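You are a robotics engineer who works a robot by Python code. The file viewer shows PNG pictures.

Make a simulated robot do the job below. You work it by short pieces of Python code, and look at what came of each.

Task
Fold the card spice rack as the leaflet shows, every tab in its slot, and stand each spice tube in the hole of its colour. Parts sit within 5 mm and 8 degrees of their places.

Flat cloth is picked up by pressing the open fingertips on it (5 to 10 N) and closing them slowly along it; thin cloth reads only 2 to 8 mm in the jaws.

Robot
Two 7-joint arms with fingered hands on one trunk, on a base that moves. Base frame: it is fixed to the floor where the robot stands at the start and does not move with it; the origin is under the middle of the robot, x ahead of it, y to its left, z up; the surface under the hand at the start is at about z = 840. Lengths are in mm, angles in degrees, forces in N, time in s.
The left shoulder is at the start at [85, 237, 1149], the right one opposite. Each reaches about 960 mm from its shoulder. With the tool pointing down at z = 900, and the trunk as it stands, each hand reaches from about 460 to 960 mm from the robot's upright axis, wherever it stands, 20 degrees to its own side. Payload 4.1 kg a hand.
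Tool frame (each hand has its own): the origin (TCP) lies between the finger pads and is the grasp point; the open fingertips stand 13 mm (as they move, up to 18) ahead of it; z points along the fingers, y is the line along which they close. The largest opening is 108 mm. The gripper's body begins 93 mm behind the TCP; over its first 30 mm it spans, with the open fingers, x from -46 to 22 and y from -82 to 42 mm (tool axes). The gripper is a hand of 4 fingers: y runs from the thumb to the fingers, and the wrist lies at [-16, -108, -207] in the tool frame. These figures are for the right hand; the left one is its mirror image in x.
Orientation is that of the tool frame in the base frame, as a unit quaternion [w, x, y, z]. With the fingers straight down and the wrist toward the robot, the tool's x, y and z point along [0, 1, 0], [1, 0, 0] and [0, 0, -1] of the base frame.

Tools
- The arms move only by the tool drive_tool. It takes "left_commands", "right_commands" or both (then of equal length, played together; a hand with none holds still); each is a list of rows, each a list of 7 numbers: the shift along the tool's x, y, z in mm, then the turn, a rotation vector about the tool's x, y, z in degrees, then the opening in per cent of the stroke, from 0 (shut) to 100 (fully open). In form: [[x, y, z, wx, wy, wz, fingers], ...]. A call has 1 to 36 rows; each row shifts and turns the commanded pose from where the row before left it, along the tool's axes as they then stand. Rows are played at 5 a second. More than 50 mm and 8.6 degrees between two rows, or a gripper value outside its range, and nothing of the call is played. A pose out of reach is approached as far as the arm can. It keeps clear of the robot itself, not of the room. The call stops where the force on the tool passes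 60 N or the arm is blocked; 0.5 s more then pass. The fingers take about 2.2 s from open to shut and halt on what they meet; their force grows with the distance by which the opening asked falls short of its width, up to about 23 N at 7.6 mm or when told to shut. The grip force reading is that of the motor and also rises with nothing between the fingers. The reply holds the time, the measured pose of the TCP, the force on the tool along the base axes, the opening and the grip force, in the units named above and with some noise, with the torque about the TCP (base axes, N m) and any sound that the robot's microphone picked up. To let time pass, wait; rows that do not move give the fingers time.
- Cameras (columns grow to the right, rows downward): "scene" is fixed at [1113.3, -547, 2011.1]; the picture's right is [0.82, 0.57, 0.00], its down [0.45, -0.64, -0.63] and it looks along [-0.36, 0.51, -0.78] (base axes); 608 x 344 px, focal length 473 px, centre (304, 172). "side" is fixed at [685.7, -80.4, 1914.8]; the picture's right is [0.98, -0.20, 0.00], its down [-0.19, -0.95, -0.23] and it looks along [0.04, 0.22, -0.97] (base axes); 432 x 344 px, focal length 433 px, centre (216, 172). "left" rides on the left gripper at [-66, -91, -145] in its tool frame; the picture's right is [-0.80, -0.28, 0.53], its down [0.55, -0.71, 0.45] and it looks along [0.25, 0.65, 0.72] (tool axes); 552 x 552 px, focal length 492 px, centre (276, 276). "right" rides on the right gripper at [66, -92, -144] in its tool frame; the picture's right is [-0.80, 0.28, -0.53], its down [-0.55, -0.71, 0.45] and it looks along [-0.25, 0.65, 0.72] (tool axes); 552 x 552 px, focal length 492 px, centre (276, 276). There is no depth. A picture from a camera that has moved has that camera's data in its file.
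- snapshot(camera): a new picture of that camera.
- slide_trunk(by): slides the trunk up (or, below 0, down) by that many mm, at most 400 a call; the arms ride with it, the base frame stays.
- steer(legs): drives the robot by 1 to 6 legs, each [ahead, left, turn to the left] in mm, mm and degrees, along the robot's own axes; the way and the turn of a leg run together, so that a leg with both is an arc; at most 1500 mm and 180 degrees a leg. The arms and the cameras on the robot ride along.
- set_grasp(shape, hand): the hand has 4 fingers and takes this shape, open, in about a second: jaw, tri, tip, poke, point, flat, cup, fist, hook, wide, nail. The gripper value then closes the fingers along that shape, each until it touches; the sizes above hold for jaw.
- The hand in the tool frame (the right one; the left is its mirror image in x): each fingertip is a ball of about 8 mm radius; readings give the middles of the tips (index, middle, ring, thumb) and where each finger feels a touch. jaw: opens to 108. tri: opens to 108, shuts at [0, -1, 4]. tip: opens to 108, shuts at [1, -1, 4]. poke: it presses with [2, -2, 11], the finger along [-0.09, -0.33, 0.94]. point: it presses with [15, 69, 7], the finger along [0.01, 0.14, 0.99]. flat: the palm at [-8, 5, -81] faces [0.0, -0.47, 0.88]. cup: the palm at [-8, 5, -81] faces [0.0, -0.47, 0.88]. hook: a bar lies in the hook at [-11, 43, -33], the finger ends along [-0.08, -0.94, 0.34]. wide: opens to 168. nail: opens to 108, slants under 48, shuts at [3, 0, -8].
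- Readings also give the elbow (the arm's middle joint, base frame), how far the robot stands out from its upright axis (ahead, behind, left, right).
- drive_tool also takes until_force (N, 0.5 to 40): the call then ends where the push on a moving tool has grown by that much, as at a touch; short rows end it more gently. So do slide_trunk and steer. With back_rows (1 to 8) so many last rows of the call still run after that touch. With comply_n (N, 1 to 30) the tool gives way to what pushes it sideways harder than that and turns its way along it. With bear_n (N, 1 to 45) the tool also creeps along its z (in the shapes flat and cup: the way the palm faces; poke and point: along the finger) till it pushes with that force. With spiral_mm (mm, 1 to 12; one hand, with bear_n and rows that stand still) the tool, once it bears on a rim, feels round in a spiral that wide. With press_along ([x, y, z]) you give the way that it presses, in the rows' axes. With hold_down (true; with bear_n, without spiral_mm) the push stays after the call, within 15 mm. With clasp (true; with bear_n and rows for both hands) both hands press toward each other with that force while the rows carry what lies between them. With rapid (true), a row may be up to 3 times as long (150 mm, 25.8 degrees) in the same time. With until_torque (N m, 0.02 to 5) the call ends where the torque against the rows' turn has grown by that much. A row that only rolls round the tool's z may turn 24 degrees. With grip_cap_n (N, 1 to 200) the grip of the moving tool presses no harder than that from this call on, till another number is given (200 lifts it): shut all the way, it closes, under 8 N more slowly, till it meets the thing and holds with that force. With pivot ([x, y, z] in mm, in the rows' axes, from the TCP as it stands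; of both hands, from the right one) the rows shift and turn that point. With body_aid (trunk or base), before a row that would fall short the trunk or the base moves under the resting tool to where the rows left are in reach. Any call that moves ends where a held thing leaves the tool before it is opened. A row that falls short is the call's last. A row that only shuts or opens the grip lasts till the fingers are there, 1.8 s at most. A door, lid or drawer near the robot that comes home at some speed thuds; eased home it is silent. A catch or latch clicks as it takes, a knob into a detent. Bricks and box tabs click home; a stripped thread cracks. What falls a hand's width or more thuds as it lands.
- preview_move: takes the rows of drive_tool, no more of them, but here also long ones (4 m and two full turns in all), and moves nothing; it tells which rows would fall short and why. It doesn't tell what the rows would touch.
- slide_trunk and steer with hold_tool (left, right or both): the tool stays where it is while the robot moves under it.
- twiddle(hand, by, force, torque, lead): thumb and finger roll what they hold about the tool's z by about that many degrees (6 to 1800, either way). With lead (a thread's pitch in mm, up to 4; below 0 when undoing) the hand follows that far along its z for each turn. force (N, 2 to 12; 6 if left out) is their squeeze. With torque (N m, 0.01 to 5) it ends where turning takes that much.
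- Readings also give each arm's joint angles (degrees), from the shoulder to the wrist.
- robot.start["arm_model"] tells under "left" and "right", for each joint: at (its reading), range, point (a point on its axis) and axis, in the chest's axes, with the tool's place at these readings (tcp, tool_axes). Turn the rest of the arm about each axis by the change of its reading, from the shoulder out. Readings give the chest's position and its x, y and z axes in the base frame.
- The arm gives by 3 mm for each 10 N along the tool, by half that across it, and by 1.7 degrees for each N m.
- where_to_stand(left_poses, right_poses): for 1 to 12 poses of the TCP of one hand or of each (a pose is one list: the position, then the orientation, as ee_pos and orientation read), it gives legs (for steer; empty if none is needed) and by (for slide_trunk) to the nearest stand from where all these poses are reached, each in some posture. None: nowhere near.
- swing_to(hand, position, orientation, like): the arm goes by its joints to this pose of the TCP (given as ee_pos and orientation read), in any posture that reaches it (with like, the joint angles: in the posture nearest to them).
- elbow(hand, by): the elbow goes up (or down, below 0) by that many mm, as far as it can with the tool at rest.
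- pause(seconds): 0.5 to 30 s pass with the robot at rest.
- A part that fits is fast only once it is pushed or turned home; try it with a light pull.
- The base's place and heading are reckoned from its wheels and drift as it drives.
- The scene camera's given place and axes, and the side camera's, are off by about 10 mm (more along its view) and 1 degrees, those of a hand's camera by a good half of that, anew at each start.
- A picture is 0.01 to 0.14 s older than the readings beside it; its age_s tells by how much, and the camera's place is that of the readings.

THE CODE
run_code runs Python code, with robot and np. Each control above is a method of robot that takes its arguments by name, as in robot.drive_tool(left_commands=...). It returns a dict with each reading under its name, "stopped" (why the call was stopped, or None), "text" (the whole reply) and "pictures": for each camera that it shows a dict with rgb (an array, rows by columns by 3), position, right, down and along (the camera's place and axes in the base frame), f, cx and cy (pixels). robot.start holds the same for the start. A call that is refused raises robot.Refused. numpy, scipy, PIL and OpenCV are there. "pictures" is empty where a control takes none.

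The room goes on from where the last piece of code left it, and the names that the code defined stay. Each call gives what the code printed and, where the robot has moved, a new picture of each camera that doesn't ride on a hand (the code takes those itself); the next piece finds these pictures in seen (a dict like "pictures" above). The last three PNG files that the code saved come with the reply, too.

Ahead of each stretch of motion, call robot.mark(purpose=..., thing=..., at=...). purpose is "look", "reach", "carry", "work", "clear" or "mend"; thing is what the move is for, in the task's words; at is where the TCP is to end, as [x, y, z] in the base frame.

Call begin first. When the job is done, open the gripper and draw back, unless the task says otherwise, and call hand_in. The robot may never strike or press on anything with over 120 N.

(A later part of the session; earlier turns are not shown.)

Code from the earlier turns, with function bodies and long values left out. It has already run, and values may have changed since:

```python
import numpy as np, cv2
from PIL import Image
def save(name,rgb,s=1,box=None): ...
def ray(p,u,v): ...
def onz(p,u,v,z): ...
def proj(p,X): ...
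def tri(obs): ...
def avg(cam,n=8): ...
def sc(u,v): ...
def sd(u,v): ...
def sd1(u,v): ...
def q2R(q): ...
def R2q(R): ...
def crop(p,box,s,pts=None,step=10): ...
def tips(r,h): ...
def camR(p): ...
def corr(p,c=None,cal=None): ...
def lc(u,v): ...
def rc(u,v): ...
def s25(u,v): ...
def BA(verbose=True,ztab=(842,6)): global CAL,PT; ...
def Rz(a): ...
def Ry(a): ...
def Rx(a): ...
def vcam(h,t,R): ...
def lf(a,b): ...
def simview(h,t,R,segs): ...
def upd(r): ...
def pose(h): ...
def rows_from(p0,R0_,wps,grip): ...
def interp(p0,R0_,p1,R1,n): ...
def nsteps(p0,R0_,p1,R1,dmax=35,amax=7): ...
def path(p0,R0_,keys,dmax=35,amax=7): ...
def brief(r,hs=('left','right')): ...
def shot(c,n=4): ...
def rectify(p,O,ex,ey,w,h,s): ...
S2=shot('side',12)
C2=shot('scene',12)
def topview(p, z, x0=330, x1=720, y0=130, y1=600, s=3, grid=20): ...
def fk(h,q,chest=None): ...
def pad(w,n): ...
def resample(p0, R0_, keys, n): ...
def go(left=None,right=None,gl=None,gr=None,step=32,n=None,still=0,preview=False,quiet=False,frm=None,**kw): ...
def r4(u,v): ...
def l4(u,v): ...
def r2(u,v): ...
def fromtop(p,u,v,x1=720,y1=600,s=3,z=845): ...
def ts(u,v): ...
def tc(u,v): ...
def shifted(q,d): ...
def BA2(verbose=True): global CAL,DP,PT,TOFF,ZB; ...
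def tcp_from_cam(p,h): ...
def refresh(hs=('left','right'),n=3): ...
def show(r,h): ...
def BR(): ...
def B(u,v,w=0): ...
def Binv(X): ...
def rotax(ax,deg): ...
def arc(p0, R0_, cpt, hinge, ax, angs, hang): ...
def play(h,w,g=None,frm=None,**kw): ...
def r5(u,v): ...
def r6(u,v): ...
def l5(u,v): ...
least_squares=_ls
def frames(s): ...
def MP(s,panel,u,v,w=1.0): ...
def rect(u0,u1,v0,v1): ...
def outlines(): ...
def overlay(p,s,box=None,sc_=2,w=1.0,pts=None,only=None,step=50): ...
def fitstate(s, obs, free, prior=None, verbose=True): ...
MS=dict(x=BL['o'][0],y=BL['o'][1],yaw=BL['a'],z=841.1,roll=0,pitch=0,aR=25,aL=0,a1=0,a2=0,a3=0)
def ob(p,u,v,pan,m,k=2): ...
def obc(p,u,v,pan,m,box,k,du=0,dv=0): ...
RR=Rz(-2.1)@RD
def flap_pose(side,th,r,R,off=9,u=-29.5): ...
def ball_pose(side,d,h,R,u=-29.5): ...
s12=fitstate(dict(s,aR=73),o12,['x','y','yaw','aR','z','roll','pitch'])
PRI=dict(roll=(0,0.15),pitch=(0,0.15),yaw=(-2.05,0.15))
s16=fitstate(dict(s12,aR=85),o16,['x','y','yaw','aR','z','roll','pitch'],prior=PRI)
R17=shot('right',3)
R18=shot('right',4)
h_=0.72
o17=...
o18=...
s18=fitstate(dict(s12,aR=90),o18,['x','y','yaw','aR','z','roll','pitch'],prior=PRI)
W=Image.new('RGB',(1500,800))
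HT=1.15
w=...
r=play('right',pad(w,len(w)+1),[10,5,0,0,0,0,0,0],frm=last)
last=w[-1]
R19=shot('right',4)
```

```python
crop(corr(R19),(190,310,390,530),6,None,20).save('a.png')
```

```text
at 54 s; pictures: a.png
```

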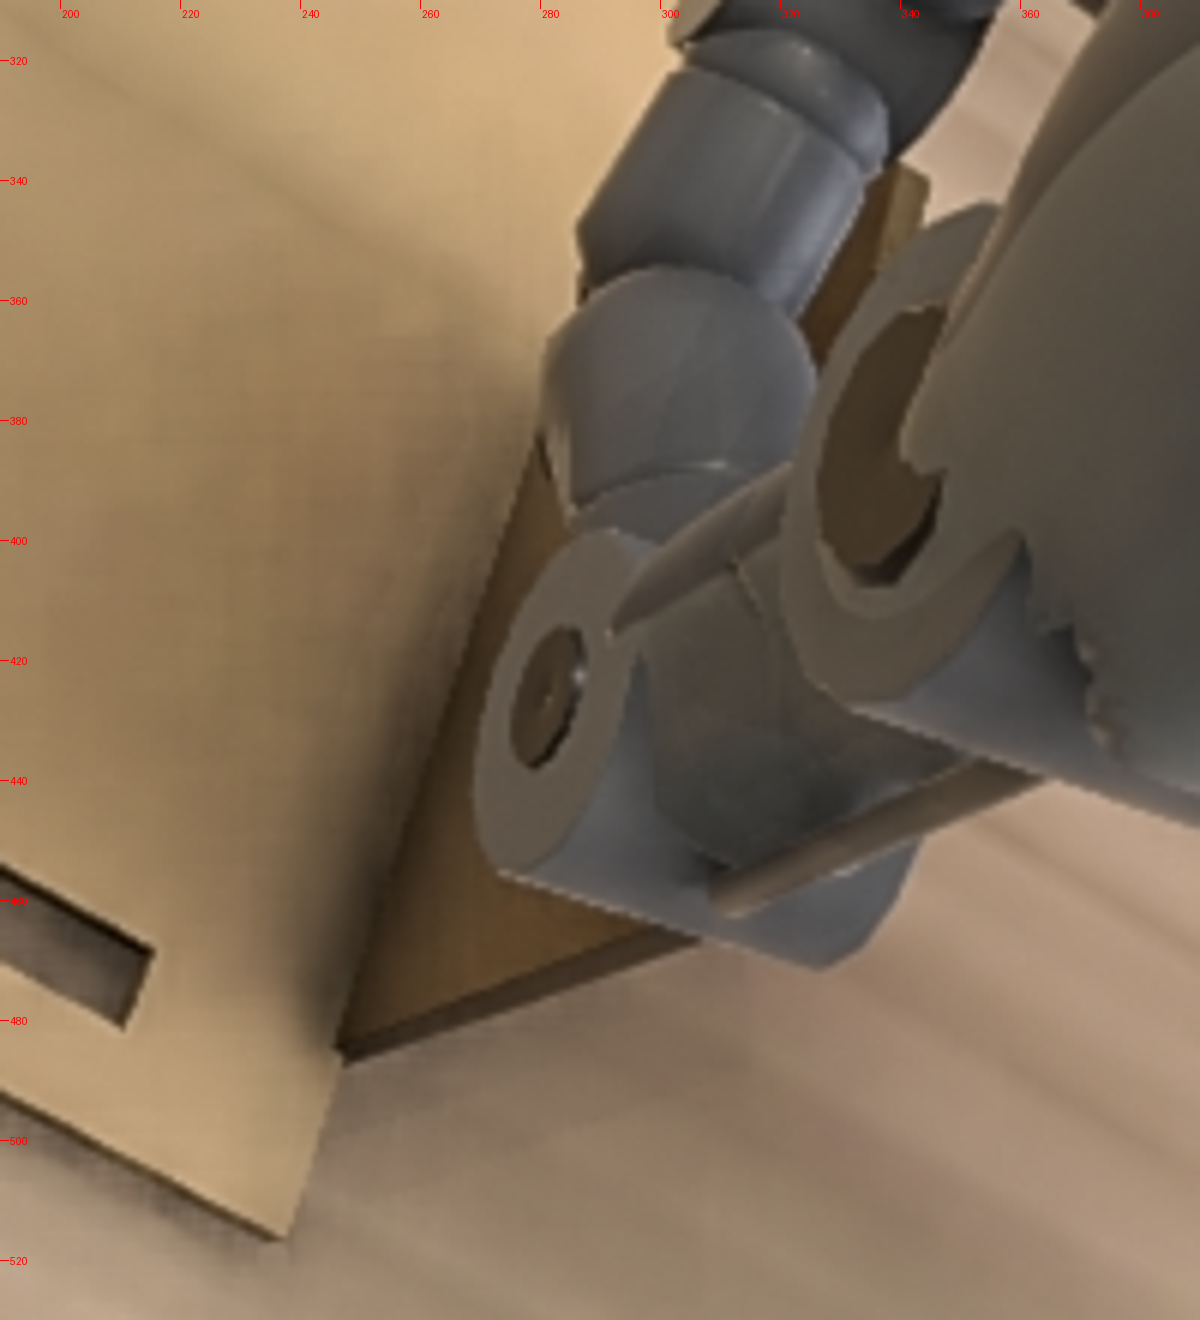

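```python
h_=HT
FS={'a':(-57.1,-109.1),'b':(-62.4,-109.1),'c':(-57.1,-77.3),'d':(-62.4,-77.3)}
o19=[obc(R19,*a,(190,310),6) for a in [(287,1238,'floor',(-69.2,-125,h_)),(157,949,'floor',(*FS['a'],h_)),(125,1031,'floor',(*FS['b'],h_)),(897,160,'R',(-2.6,-175.3,h_)),(930,184,'R',(-2.6,-175.3,-h_))]]+[ob(R19,560,458,'top',(82,-93,h_)),ob(R19,382,330,'top',(82,-31,h_)),ob(R19,184,187,'top',(82,31,h_)),ob(R19,297,864,'floor',(*FS['c'],h_)),ob(R19,160,788,'floor',(-57.1,-46.9,h_))]
s19=fitstate(dict(s18),o19,['x','y','yaw','aR','z','roll','pitch'],prior=PRI)
w=[ball_pose('R',d,58.3,RR) for d in(-8,0,6.1,6.1,6.1,6.1)]
robot.mark(purpose='work',thing='right end flap of the card spice rack',at=w[-1][0].round().tolist())
r=play('right',w,0,frm=last); last=w[-1]
R20=shot('right',3)
w=[ball_pose('R',d,58,RR) for d in(-2,-10,-15,-15)]
r=play('right',w,0,frm=last); last=w[-1]
R21=shot('right',4)
W=Image.new('RGB',(1700,1100)); W.paste(crop(corr(R20),(170,300,360,520),5,None,20),(0,0)); W.paste(crop(corr(R21),(200,310,370,530),5,None,20),(880,0)); W.save('a.png'); overlay(R21,s19,w=HT).save('b.png')
```

```text
{'x': 459.8, 'y': 342.9, 'yaw': -2.1, 'z': 841.3, 'roll': 0.0, 'pitch': -0.0, 'aR': 92.7, 'aL': 0, 'a1': 0, 'a2': 0, 'a3': 0}
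[[-0.2, -0.5], [-0.3, 0.7], [0.2, -0.3], [0.7, 0.3], [-0.4, -0.9], [0.1, -0.1], [0.0, -0.0], [-0.3, 0.2], [0.4, 0.2], [-0.2, 0.3]]
right stopped None {'ee_pos': [426.7, 212.9, 890.6], 'orientation': [0.002, 0.718, 0.696, 0.001], 'ft_force': [0.4, -0.2, -0.1], 'mean force': [-0.1, 0.01, 0.31], 'wrist_torque': [-0.01, -0.01, 0.03], 'width': 0.0, 'grip_force': 5.1, 'fingertips': [[4.0, 5.8, -7.2], [-8.7, -3.6, -61.2], [-26.6, -4.7, -69.0], [1.7, -5.9, -9.6]]}
right stopped None {'ee_pos': [427.0, 232.2, 892.2], 'orientation': [0.002, 0.718, 0.696, 0.001], 'ft_force': [0.1, -0.2, 0.2], 'wrist_torque': [0.04, 0.03, 0.01], 'width': 0.0, 'grip_force': 4.7, 'fingertips': [[4.0, 5.8, -7.2], [-8.7, -3.6, -61.2], [-26.6, -4.7, -69.0], [1.7, -5.9, -9.6]]}
at 56 s; pictures: scene, side, a.png, b.png
```

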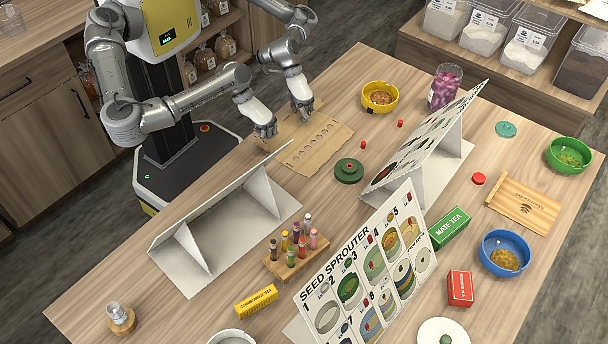

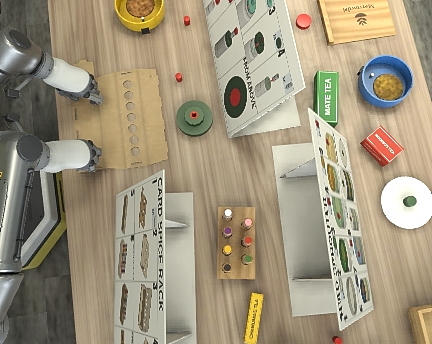

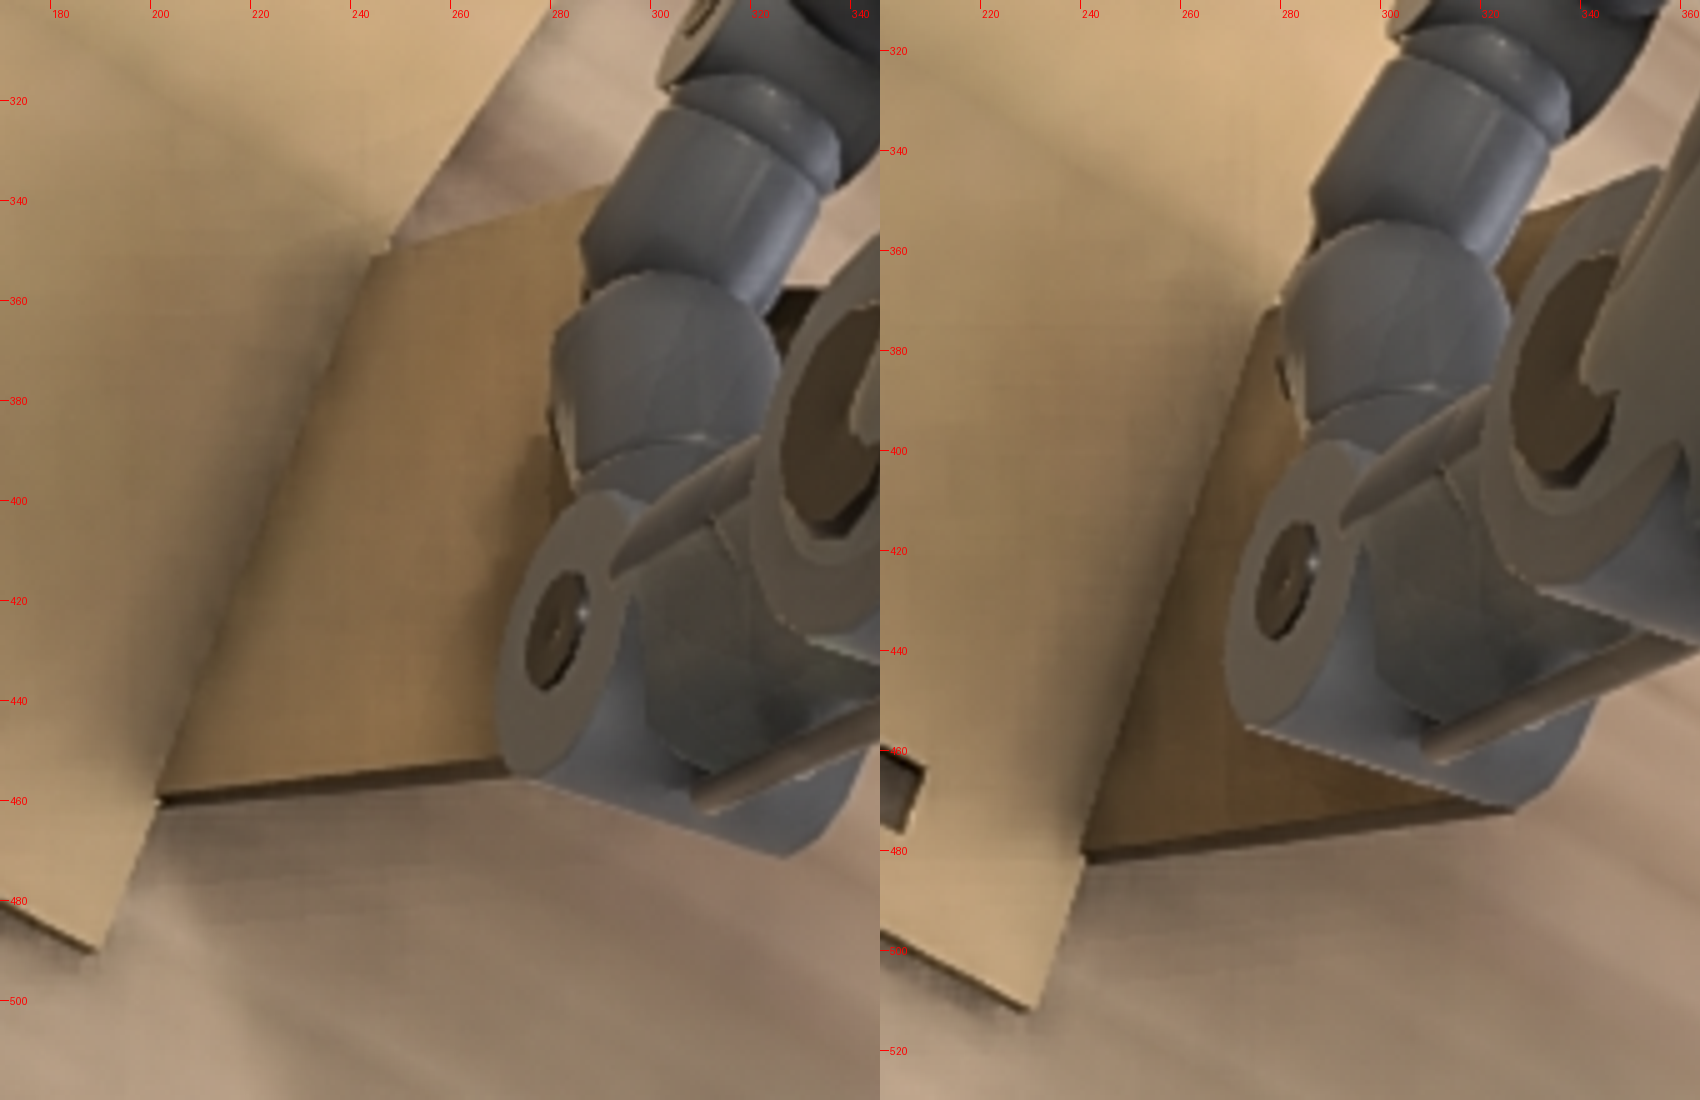

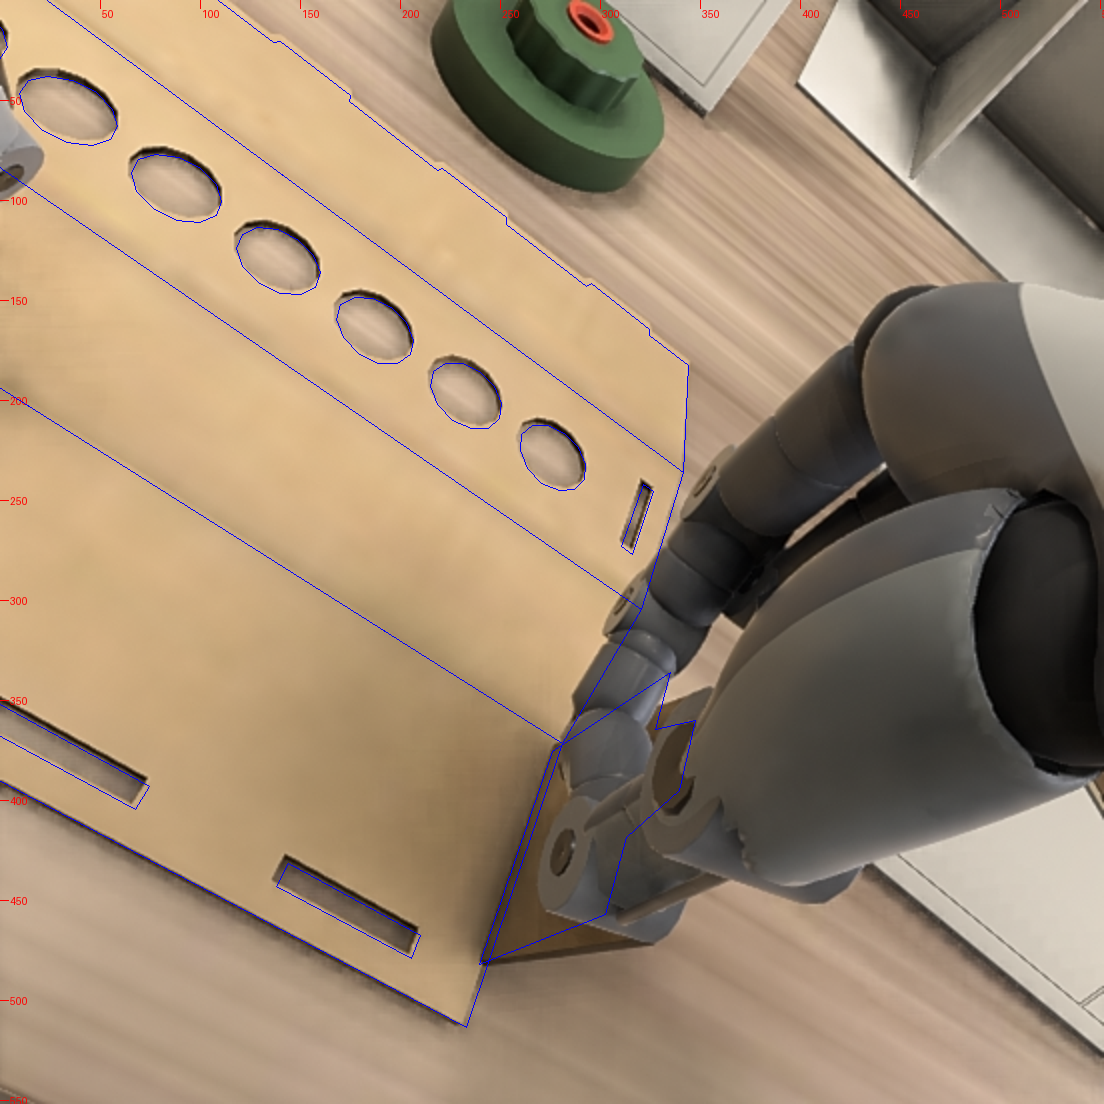

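```python
def fitstate(s,obs,free,prior=None,verbose=True):
    cs={id(o[0]):corr(o[0]) for o in obs}
    def res(x):
        q=dict(s); q.update(zip(free,x)); F=frames(q); r=[]
        for p,u,v,pan,m in obs:
            wt=2 if p['cam'] in('side','scene') else 1
            uv=proj(cs[id(p)],np.array(m,float)@F[pan][0].T+F[pan][1])
            if uv.ndim==2:
                d=uv[1]-uv[0]; d/=np.linalg.norm(d); e=uv[0]-[u,v]; r.append(np.array([d[0]*e[1]-d[1]*e[0],0])*wt)
            else: r.append((uv-[u,v])*wt)
        return np.concatenate(r+[[(q[k]-m)/sd_ for k,(m,sd_) in (prior or {}).items()]])
    sol=least_squares(res,[s.get(k,0) for k in free],loss='soft_l1'); q=dict(s); q.update(zip(free,map(float,sol.x)))
    if verbose: print({k:round(v,1) for k,v in q.items()}); print(res(sol.x)[:2*len(obs)].reshape(-1,2).round(1).tolist())
    return q
def fe(w,sg=-1): return [(-56.5,sg*130,w),(-56.5,sg*175,w)]
def be(w,sg=-1): return [(-2.6,sg*130,w),(-2.6,sg*175,w)]
o20=[obc(R20,*a,(170,300),5) for a in [(98,950,'floor',(-69.2,-125,h_)),(391,240,'floor',(0,-125,h_)),(160,795,'R',fe(h_)),(497,756,'R',fe(h_)),(505,777,'R',fe(-h_)),(170,808,'R',fe(-h_)),(605,184,'R',be(h_)),(400,249,'R',be(h_))]]
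s20=fitstate(dict(s19,aR=77),o20,['x','y','yaw','aR','z','roll','pitch'],prior=PRI|dict(z=(841.8,0.5)))
o21=[obc(R21,*a,(200,310),5,880) for a in [(1033,1010,'floor',(-69.2,-125,h_)),(928,767,'floor',(*FS['a'],h_)),(904,834,'floor',(*FS['b'],h_)),(1090,850,'R',fe(h_)),(1455,798,'R',fe(h_)),(1512,812,'R',fe(-h_)),(1095,864,'R',fe(-h_)),(1530,211,'R',be(h_)),(1590,193,'R',be(h_))]]+[ob(R21,552,452,'top',(82,-93,h_)),ob(R21,373,325,'top',(82,-31,h_)),ob(R21,175,182,'top',(82,31,h_)),ob(R21,286,854,'floor',(*FS['c'],h_)),ob(R21,148,778,'floor',(-57.1,-46.9,h_))]
s21=fitstate(dict(s19,aR=82),o21,['x','y','yaw','aR','z','roll','pitch'],prior=PRI)
```

```text
{'x': 460.8, 'y': 343.7, 'yaw': -2.0, 'z': 842.0, 'roll': -0.0, 'pitch': -0.0, 'aR': 75.5, 'aL': 0, 'a1': 0, 'a2': 0, 'a3': 0}
[[0.2, 0.2], [-0.9, 0.7], [-0.7, 0.0], [-0.1, 0.0], [-0.8, 0.0], [-0.3, 0.0], [1.0, 0.0], [0.5, 0.0]]
{'x': 460.2, 'y': 344.3, 'yaw': -2.2, 'z': 842.3, 'roll': 0.0, 'pitch': -0.0, 'aR': 81.1, 'aL': 0, 'a1': 0, 'a2': 0, 'a3': 0}
[[0.8, -0.7], [0.2, 1.2], [0.0, 0.3], [-0.7, 0.0], [-0.6, 0.0], [-1.2, 0.0], [-0.6, 0.0], [1.4, 0.0], [0.7, 0.0], [-0.2, 0.2], [0.2, -0.3], [-0.2, -0.3], [-0.3, 0.6], [-0.5, 0.5]]
at 56 s; pictures: none, as the robot has not moved
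```

```python
w=[ball_pose('R',-10,72,RR),ball_pose('R',0,81,RR),ball_pose('R',18,80,RR),ball_pose('R',26,68,RR),ball_pose('R',24,50,RR)]+[flap_pose('R',th,42,RR,9) for th in (75,90,105,118,126,129,129,129)]
robot.mark(purpose='mend',thing='right end flap of the card spice rack',at=w[-1][0].round().tolist())
r=play('right',w,[0,5,10]+[15]*10,frm=last); last=w[-1]
R22=shot('right',3)
crop(corr(R22),(170,260,370,535),4,None,20).save('a.png')
```

```text
right stopped None {'ee_pos': [428.3, 236.4, 873.7], 'orientation': [0.002, 0.718, 0.696, 0.001], 'ft_force': [-0.6, -1.7, 0.5], 'mean force': [-0.22, -1.24, 0.17], 'wrist_torque': [0.0, -0.05, -0.03], 'width': 16.4, 'grip_force': 0.0, 'fingertips': [[1.6, 15.9, -6.8], [-9.2, -4.1, -51.1], [-27.2, -7.0, -60.3], [0.9, -16.9, -8.6]], 'touch': [[6.3, 12.9, 0.7], None, None, None]}
at 59 s; pictures: scene, side, a.png
```

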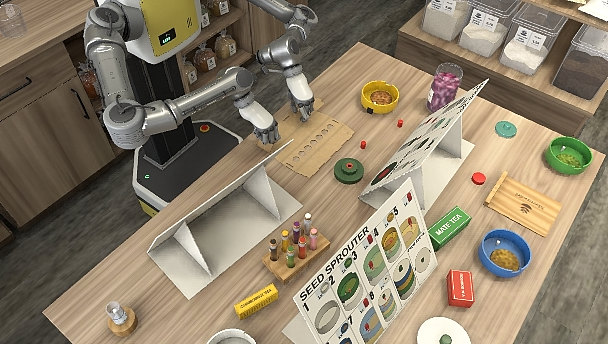

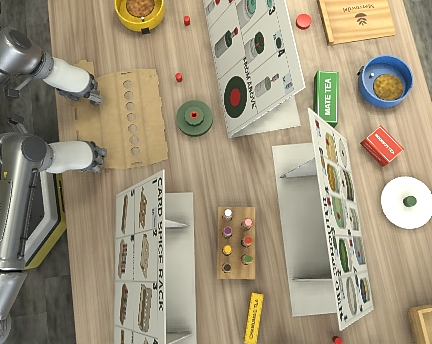

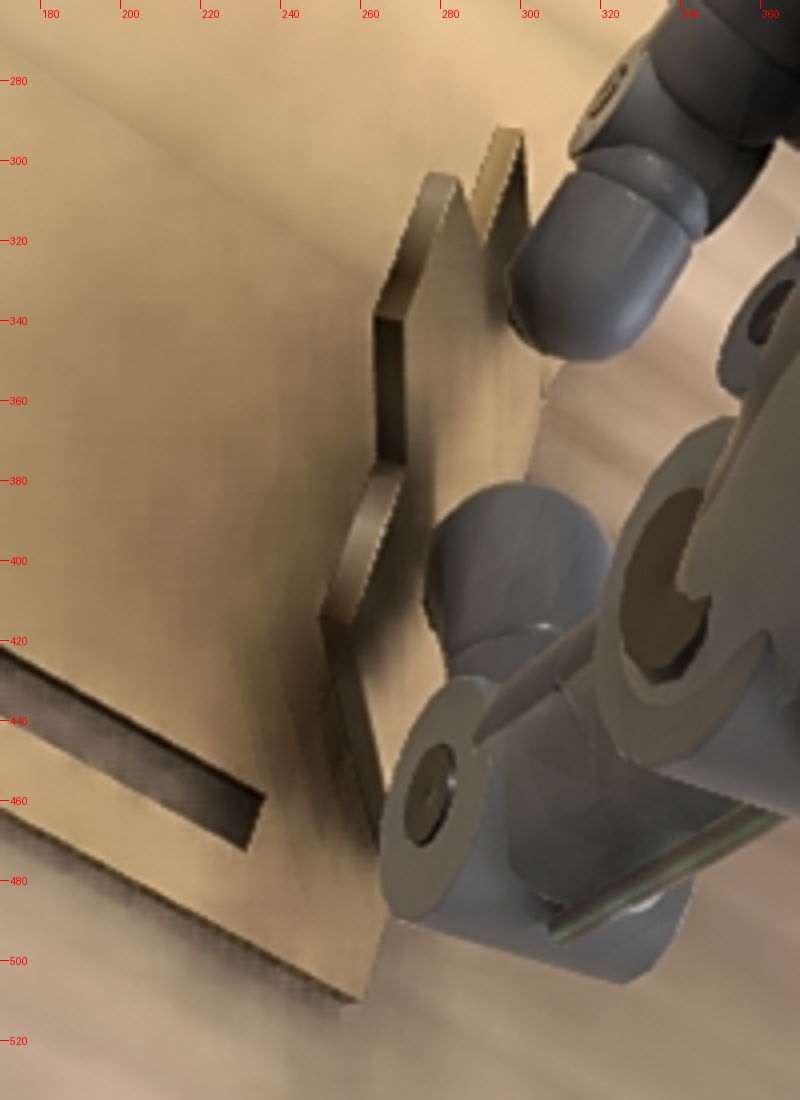

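```python
w=[flap_pose('R',132.2,42,RR,9)]*4
robot.mark(purpose='work',thing='right end flap of the card spice rack',at=w[-1][0].round().tolist())
r=play('right',w,15,frm=last); last=w[-1]
R23=shot('right',3)
w=[flap_pose('R',th,42,RR,9) for th in (120,106,93,82)]
r=play('right',pad(w,len(w)+2),15,frm=last); last=w[-1]
R24=shot('right',4)
W=Image.new('RGB',(1600,1100)); W.paste(crop(corr(R23),(170,260,370,535),4,None,20),(0,0)); W.paste(crop(corr(R24),(140,240,340,515),4,None,20),(800,0)); W.save('a.png'); overlay(R24,dict(s21,aR=90),w=HT).save('b.png')
```

```text
right stopped None {'ee_pos': [428.8, 239.6, 871.5], 'orientation': [0.002, 0.718, 0.696, 0.001], 'ft_force': [-0.8, -1.2, 1.3], 'mean force': [-0.26, -1.28, 0.34], 'wrist_torque': [-0.03, -0.02, -0.01], 'width': 16.4, 'grip_force': 0.1, 'fingertips': [[1.6, 15.9, -6.8], [-9.2, -4.1, -51.1], [-27.2, -7.0, -60.3], [0.9, -16.9, -8.6]], 'touch': [[6.2, 13.4, 1.8], None, None, None]}
right stopped None {'ee_pos': [429.2, 203.2, 873.3], 'orientation': [0.002, 0.718, 0.696, 0.001], 'ft_force': [1.0, 0.4, -0.4], 'mean force': [-0.25, -0.3, -0.38], 'wrist_torque': [-0.01, 0.0, 0.02], 'width': 16.5, 'grip_force': 0.0, 'fingertips': [[1.6, 15.9, -6.8], [-9.2, -4.1, -51.1], [-27.2, -7.0, -60.3], [0.9, -16.9, -8.6]]}
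at 61 s; pictures: scene, side, a.png, b.png
```

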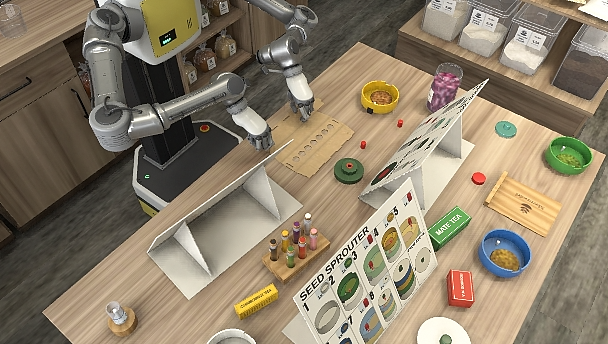

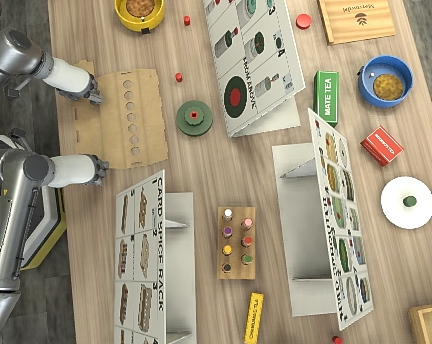

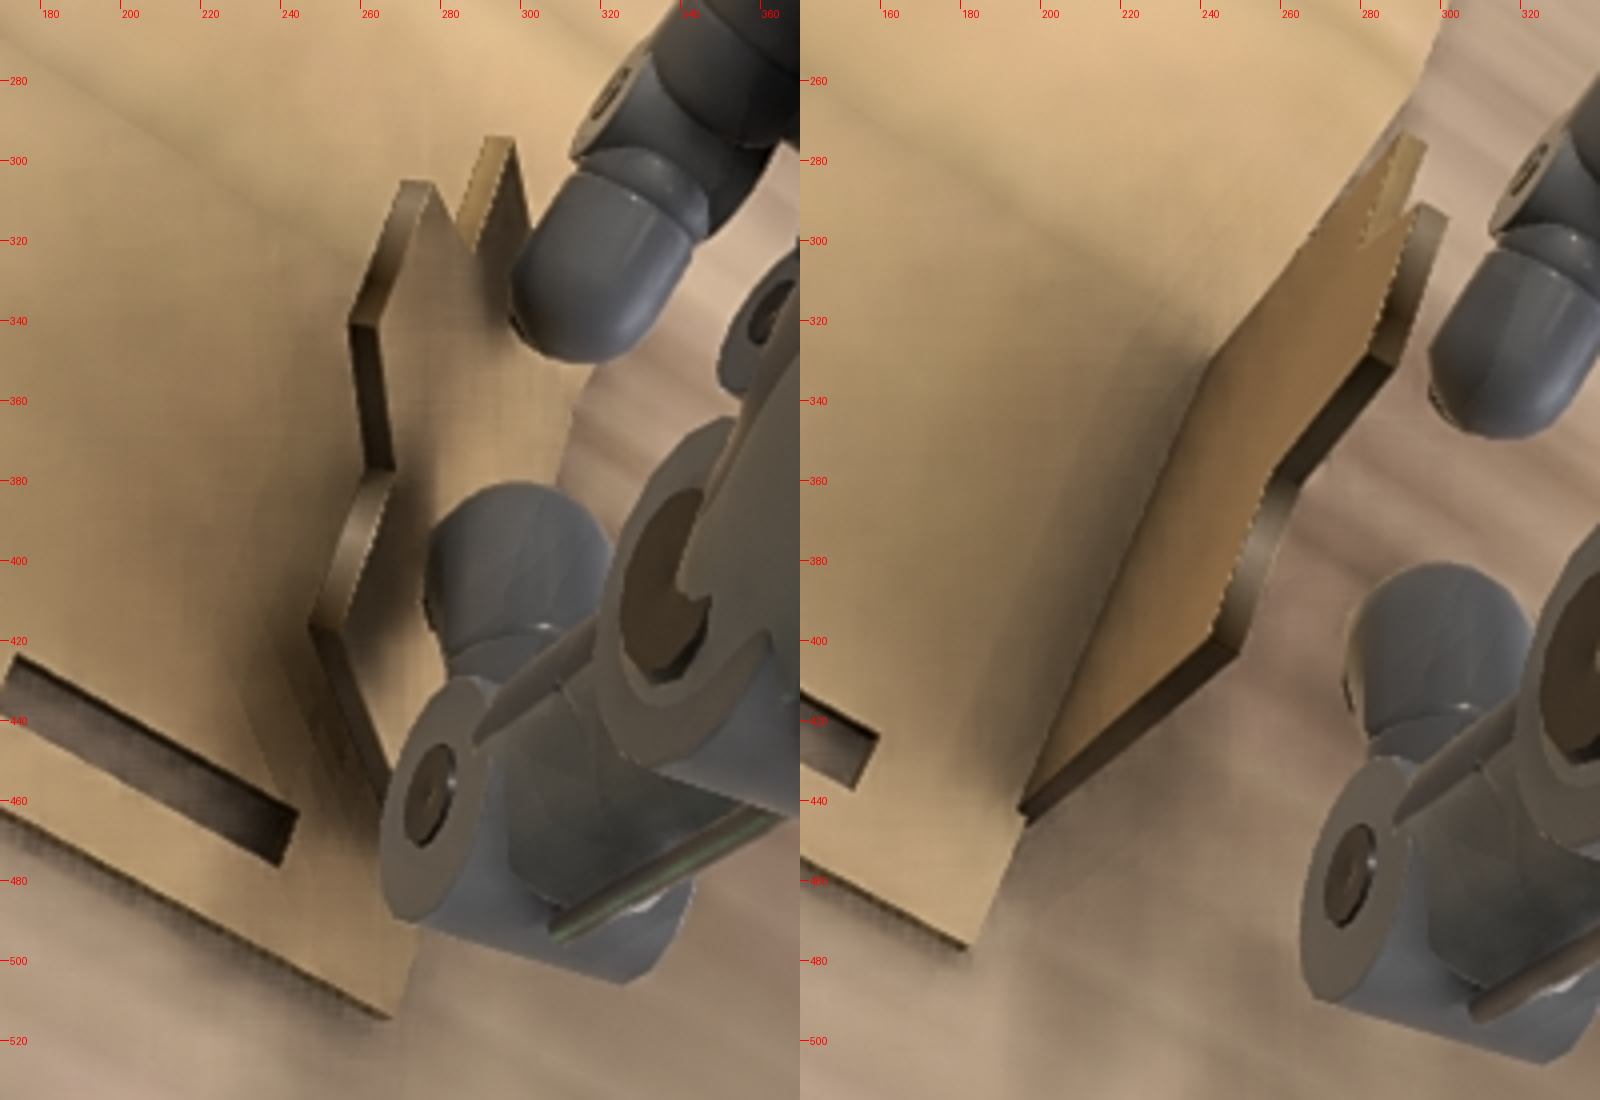

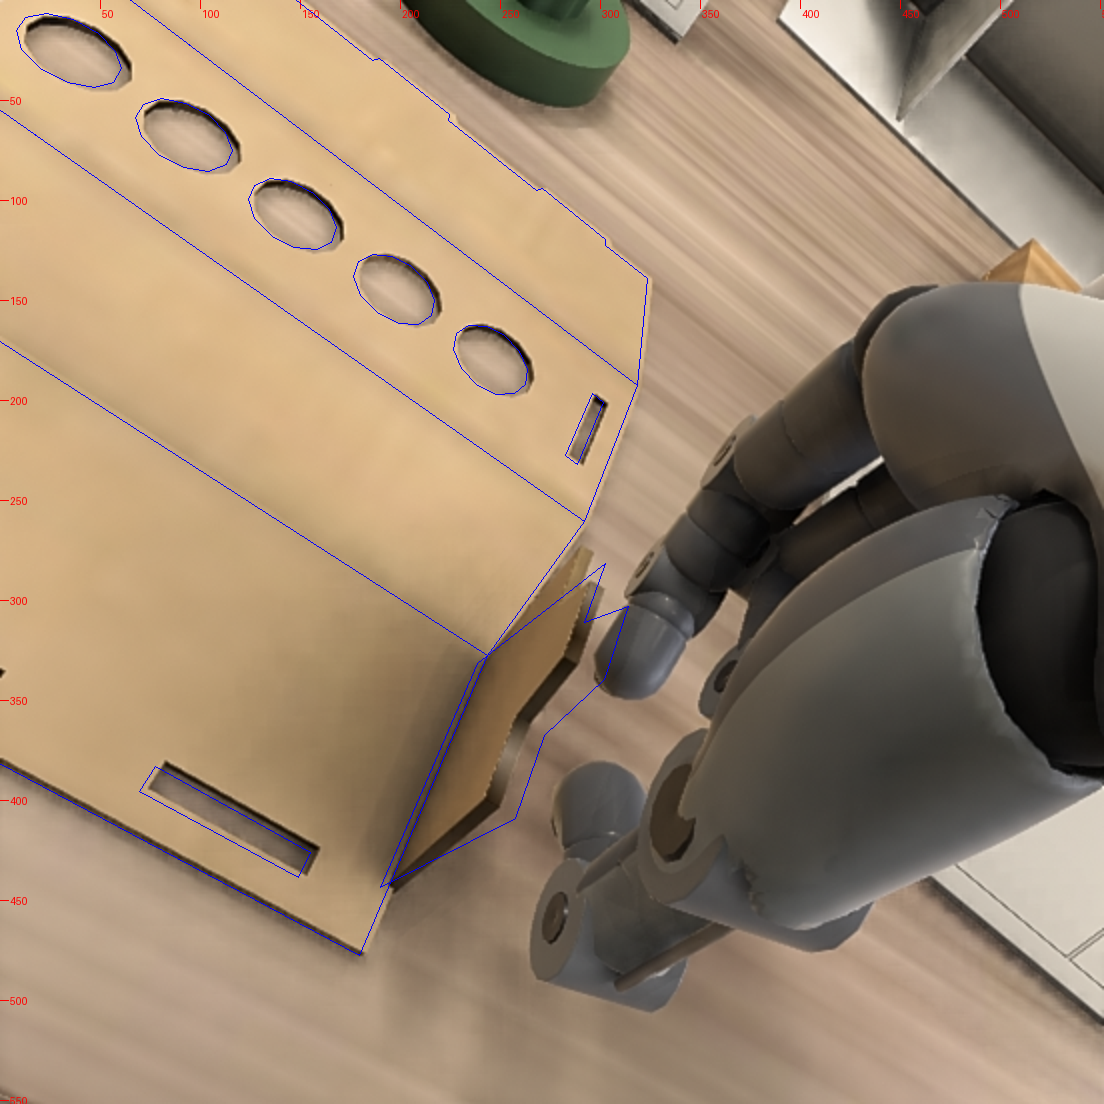

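```python
o24=[obc(R24,*a,(140,240),4,800) for a in [(970,948,'floor',(-69.2,-125,h_)),(881,734,'floor',(*FS['a'],h_)),(853,792,'floor',(*FS['b'],h_)),(1401,130,'R',(-2.6,-175.3,h_)),(1427,143,'R',(-2.6,-175.3,-h_)),(1211,638,'R',(-56.5,-175.3,h_)),(1239,654,'R',(-56.5,-175.3,-h_)),(1419,201,'R',(-21.6,-190.2,h_)),(1449,216,'R',(-21.6,-190.2,-h_)),(1366,354,'R',(-36.7,-190.2,h_)),(1395,369,'R',(-36.7,-190.2,-h_))]]+[ob(R24,495,359,'top',(82,-93,h_)),ob(R24,298,214,'top',(82,-31,h_)),ob(R24,191,135,'top',(82,0,h_)),ob(R24,164,761,'floor',(*FS['c'],h_))]
s24=fitstate(dict(s21,aR=97),o24,['x','y','yaw','aR','z','roll','pitch'],prior=PRI)
w=[ball_pose('R',13,56,RR),ball_pose('R',10,73,RR),ball_pose('R',0,82,RR),ball_pose('R',-14,82,RR),ball_pose('R',-21,75,RR),ball_pose('R',-21,63,RR),ball_pose('R',-19,58,RR),ball_pose('R',-14,58,RR),ball_pose('R',-11.5,58,RR)]+[ball_pose('R',-10,58,RR)]*3
robot.mark(purpose='mend',thing='right end flap of the card spice rack',at=w[-1][0].round().tolist())
r=play('right',w,[10,5]+[0]*10,frm=last); last=w[-1]
R25=shot('right',4)
crop(corr(R25),(180,310,380,530),6,None,20).save('a.png'); overlay(R25,dict(s24,aR=90),w=HT).save('b.png')
```

```text
{'x': 461.0, 'y': 343.4, 'yaw': -2.1, 'z': 842.2, 'roll': 0.0, 'pitch': -0.2, 'aR': 97.2, 'aL': 0, 'a1': 0, 'a2': 0, 'a3': 0}
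[[0.3, -0.6], [-0.6, 1.4], [-0.1, 0.2], [0.6, 0.9], [-0.7, 0.7], [-0.2, -0.2], [-0.5, -0.8], [0.8, 0.5], [-0.6, 0.1], [1.0, -1.8], [0.3, -2.0], [0.0, 0.0], [-0.1, 0.1], [-0.4, -0.0], [0.1, 1.2]]
right stopped None {'ee_pos': [428.3, 227.0, 890.7], 'orientation': [0.002, 0.718, 0.696, 0.001], 'ft_force': [0.4, 0.0, 0.6], 'mean force': [-0.35, 0.15, 0.08], 'wrist_torque': [0.02, 0.02, 0.0], 'width': 0.1, 'grip_force': 4.9, 'fingertips': [[2.4, 6.0, -6.8], [-9.3, -3.0, -62.4], [-27.4, -5.9, -69.5], [2.8, -5.3, -9.5]]}
at 64 s; pictures: scene, side, a.png, b.png
```

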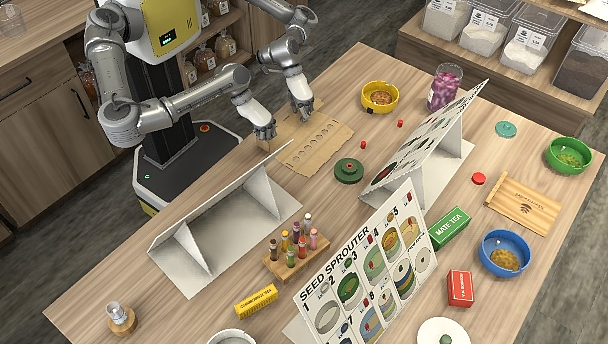

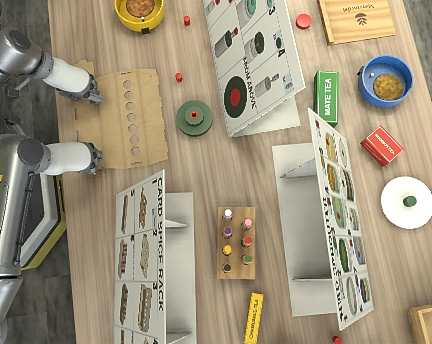

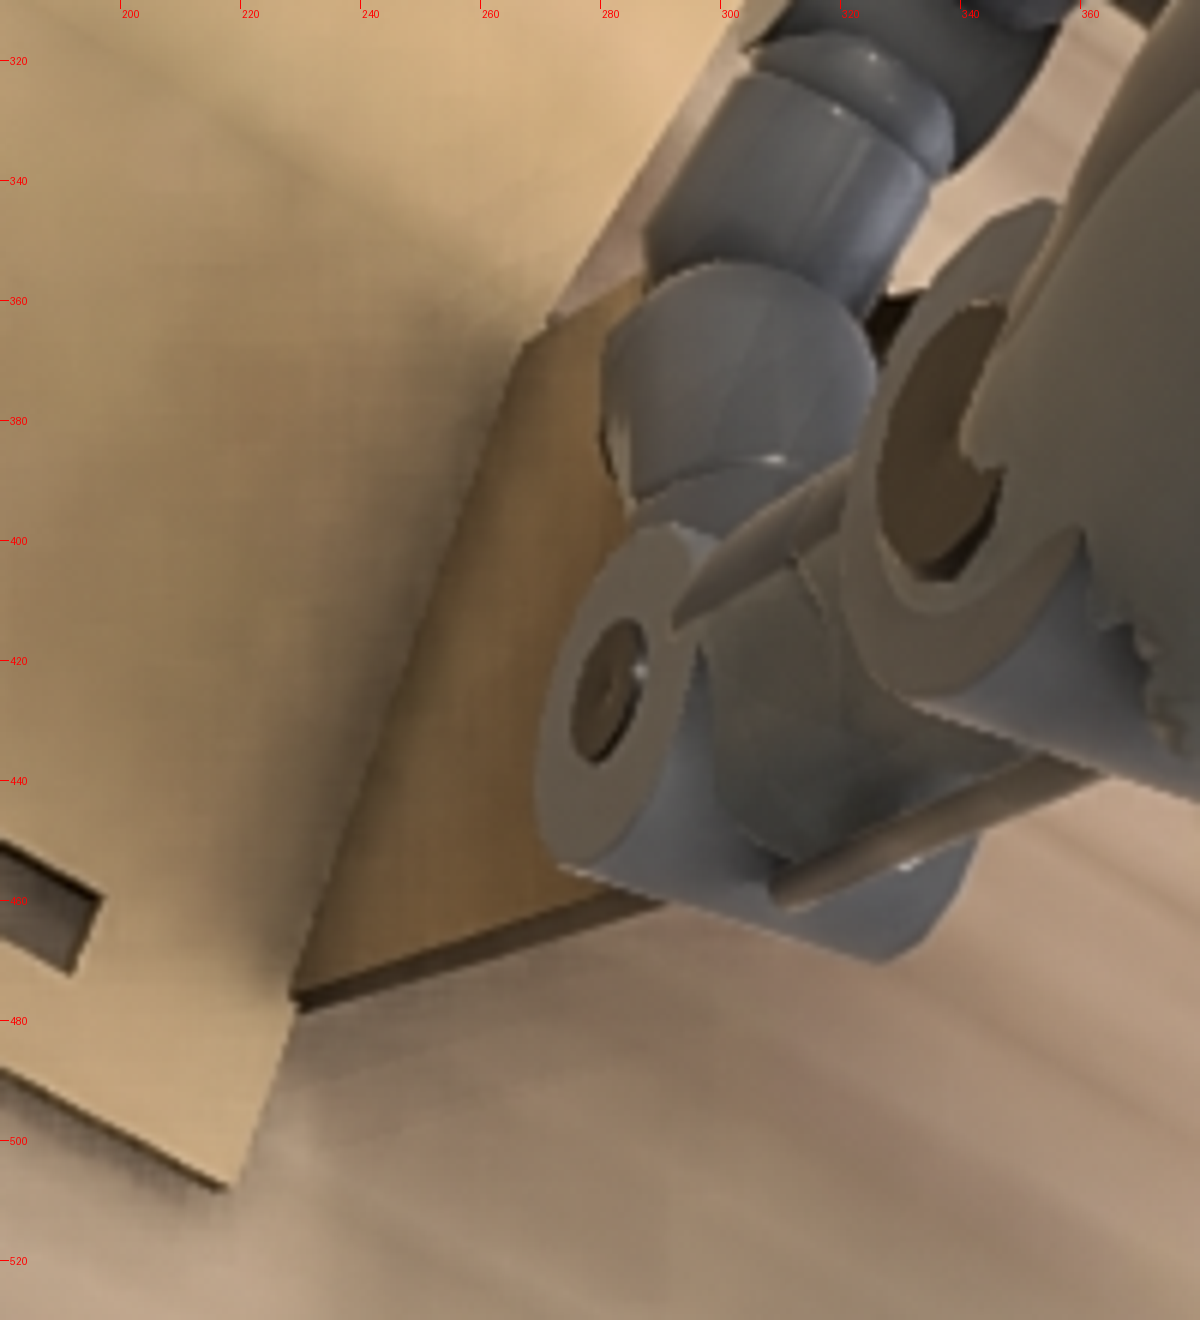

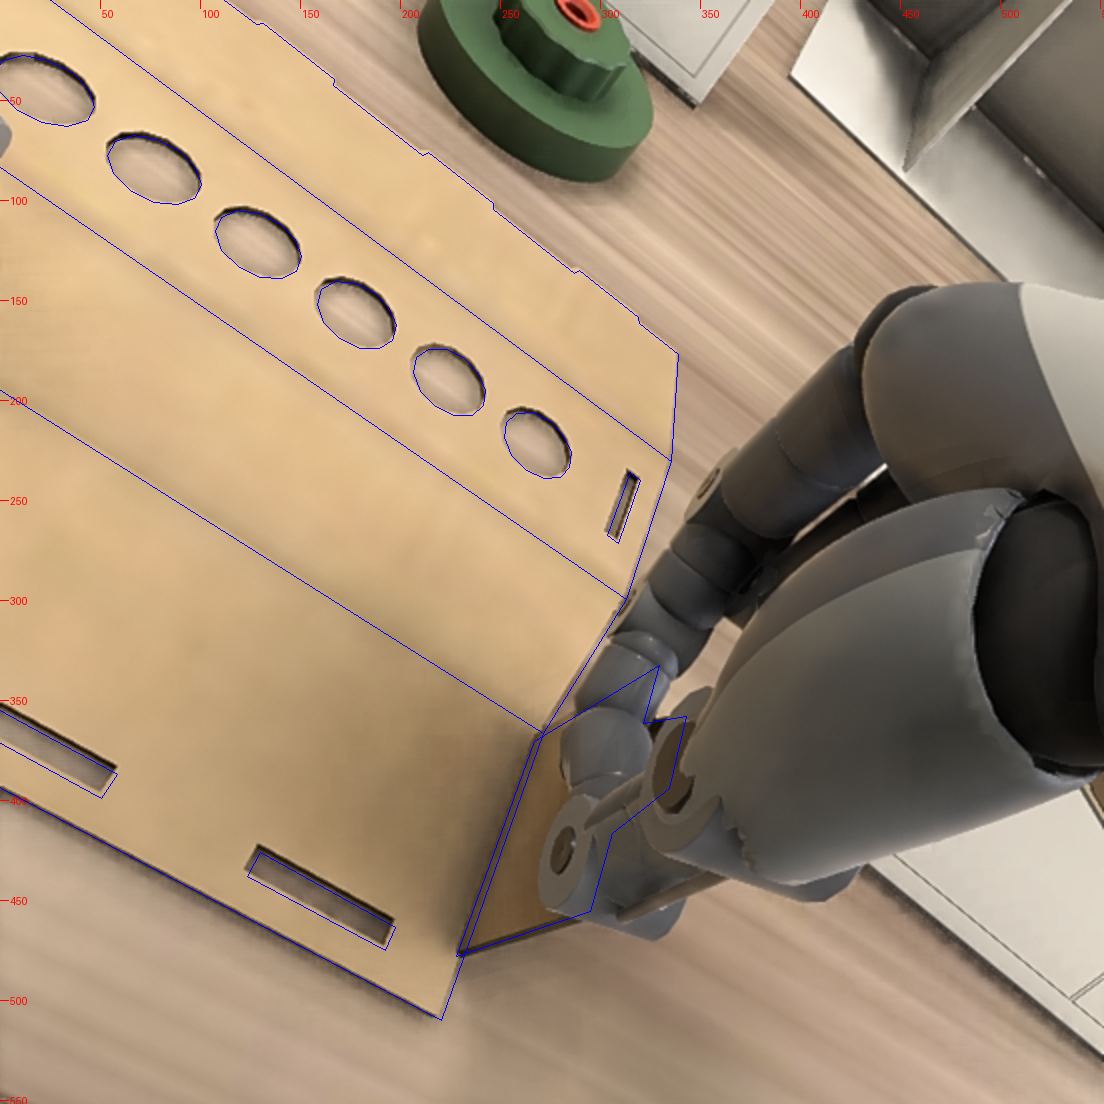

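```python
from scipy.ndimage import map_coordinates, gaussian_filter
def edgeobs(p,s,pan,A,Bb,n=10,rad=2.5,pol=0,minstr=3):
    c=corr(p); g=gaussian_filter(p['rgb'].astype(float)[...,:2].mean(2),0.5); F=frames(s)[pan]
    A=np.array(A,float);Bb=np.array(Bb,float); uv=proj(c,np.array([A,Bb])@F[0].T+F[1]); d=uv[1]-uv[0]; d/=np.linalg.norm(d); nr=np.array([-d[1],d[0]]); out=[]
    ts=np.arange(-rad-1,rad+1.01,0.1)
    for t in np.linspace(0,1,n):
        c0=proj(c,F[0]@(A+(Bb-A)*t)+F[1])
        if not(4<c0[0]<g.shape[1]-4 and 4<c0[1]<g.shape[0]-4): continue
        prof=np.mean([map_coordinates(g,[(c0[1]+k*d[1]+ts*nr[1])-0.5,(c0[0]+k*d[0]+ts*nr[0])-0.5],order=1) for k in(-2,-1,0,1,2)],0)
        gr=(prof[20:]-prof[:-20])/2; tt=ts[10:-10]; gr=np.abs(gr) if pol==0 else gr*pol
        i=np.argmax(gr)
        if gr[i]<minstr or i==0 or i==len(gr)-1: continue
        wgt=np.clip(gr-0.6*gr[i],0,None)*(abs(tt-tt[i])<1.2); e=c0+nr*(wgt@tt/wgt.sum())
        out.append((p,e[0],e[1],pan,[A,Bb]))
    return out
def sideof(p,s,pan,A,Bb,Dk):
    # polarity: +1 if the picture gets brighter along the normal; Dk is a model point on the dark side
    c=corr(p);F=frames(s)[pan]; uv=proj(c,np.array([A,Bb,Dk],float)@F[0].T+F[1]); d=uv[1]-uv[0]; nr=np.array([-d[1],d[0]])
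    return -1 if (uv[2]-uv[0])@nr>0 else 1
def E(p,s,pan,A,Bb,Dk,**k): return edgeobs(p,s,pan,A,Bb,pol=sideof(p,s,pan,A,Bb,Dk),**k)
def flapfit(p,s,side,pts,rmax=30,show_=True):
    sg=-1 if side=='R' else 1; key='a'+side
    s=fitstate(s,pts,['x','y','yaw','z','roll','pitch'],prior=PRI|dict(z=(842,0.7)),verbose=False)
    for it,rad in enumerate((4,2.5,2)):
        o=list(pts)
        o+=E(p,s,'floor',(-69.2,sg*120,HT),(-69.2,sg*55,HT),(-69.2,sg*100,-5),rad=rad)
        o+=E(p,s,'floor',(-57.1,sg*106,HT),(-57.1,sg*80,HT),(-57.1,sg*100,-5),rad=rad,n=5)
        n0=len(o)
        o+=E(p,s,side,(-56.5,sg*131,HT),(-56.5,sg*(125+rmax),HT),(-56.5,sg*140,-5),rad=rad,n=12)
        o+=E(p,s,side,(-56.5,sg*131,-HT),(-56.5,sg*(125+rmax),-HT),(-56.5,sg*140,5),rad=rad,n=12)
        s=fitstate(s,o,['x','y','yaw','z','roll','pitch',key],prior=PRI|dict(z=(842,0.7)),verbose=False)
    # angle from the slope alone
    def slope_only(oo):
        uv=np.array([[a[1],a[2]] for a in oo]); d=np.linalg.svd(uv-uv.mean(0))[2][0]; c=corr(p)
        nrm=np.cross(ray(c,*(uv.mean(0)-30*d)),ray(c,*(uv.mean(0)+30*d))); nl=frames(s)['floor'][0].T@nrm
        a=np.degrees(np.arctan2(-sg*nl[1],nl[2]))%180; return a
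    sl=[slope_only([a for a in o[n0:] if a[4][0][2]==w_]) for w_ in(HT,-HT)]
    if show_: print({k:round(v,2) for k,v in s.items() if k in('x','y','yaw','z','roll','pitch',key)},'slope angles',np.round(sl,2),len(o)-n0)
    return s
p25=[obc(R25,*a,(180,310),6) for a in [(234,1187,'floor',(-69.2,-125,h_)),(106,896,'floor',(*FS['a'],h_)),(73,977,'floor',(*FS['b'],h_))]]+[ob(R25,536,441,'top',(82,-93,h_)),ob(R25,354,312,'top',(82,-31,h_)),ob(R25,153,167,'top',(82,31,h_)),ob(R25,258,844,'floor',(*FS['c'],h_)),ob(R25,117,766,'floor',(-57.1,-46.9,h_))]
s25=flapfit(R25,dict(s24,aR=90.5),'R',p25,rmax=34)
_=flapfit(R24,s24,'R',[a for a in o24 if a[3]!='R'],rmax=47)
_=flapfit(R19,s19,'R',[a for a in o19 if a[3]!='R'],rmax=36)
_=flapfit(R18,s18,'R',[a for a in o18 if a[3]!='R'],rmax=47)
```

```text
{'x': 461.48, 'y': 344.52, 'yaw': -2.11, 'z': 842.46, 'roll': -0.03, 'pitch': 0.01, 'aR': 88.29} slope angles [89.24 88.3 ] 24
{'x': 460.94, 'y': 343.45, 'yaw': -2.16, 'z': 842.57, 'roll': -0.03, 'pitch': 0.0, 'aR': 96.81} slope angles [97.17 96.65] 24
{'x': 459.56, 'y': 342.93, 'yaw': -2.15, 'z': 841.86, 'roll': -0.0, 'pitch': 0.04, 'aR': 91.99} slope angles [92.84 91.95] 24
{'x': 460.48, 'y': 344.92, 'yaw': -2.02, 'z': 843.43, 'roll': -0.05, 'pitch': -0.03, 'aR': 92.26} slope angles [92.51 91.89] 24
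at 64 s; pictures: none, as the robot has not moved
```

```python
w=[ball_pose('R',-14,58,RR),ball_pose('R',-19,58,RR),ball_pose('R',-19,58,RR)]
robot.mark(purpose='clear',thing='right end flap of the card spice rack',at=w[-1][0].round().tolist())
r=play('right',w,0,frm=last); last=w[-1]
R26=shot('right',6)
def autopts(p,s,sg=-1,holes=(3,1,-1)):
    return []
crop(corr(R26),(190,310,390,530),6,None,20).save('a.png'); overlay(R26,dict(s25,aR=90),w=HT).save('b.png')
```

```text
right stopped None {'ee_pos': [429.5, 236.3, 890.6], 'orientation': [0.002, 0.718, 0.696, 0.001], 'ft_force': [0.5, -0.6, -0.2], 'wrist_torque': [-0.02, -0.03, 0.01], 'width': 0.1, 'grip_force': 4.5, 'fingertips': [[2.4, 6.0, -6.8], [-9.3, -3.0, -62.4], [-27.4, -5.9, -69.5], [2.8, -5.3, -9.5]]}
at 65 s; pictures: scene, side, a.png, b.png
```

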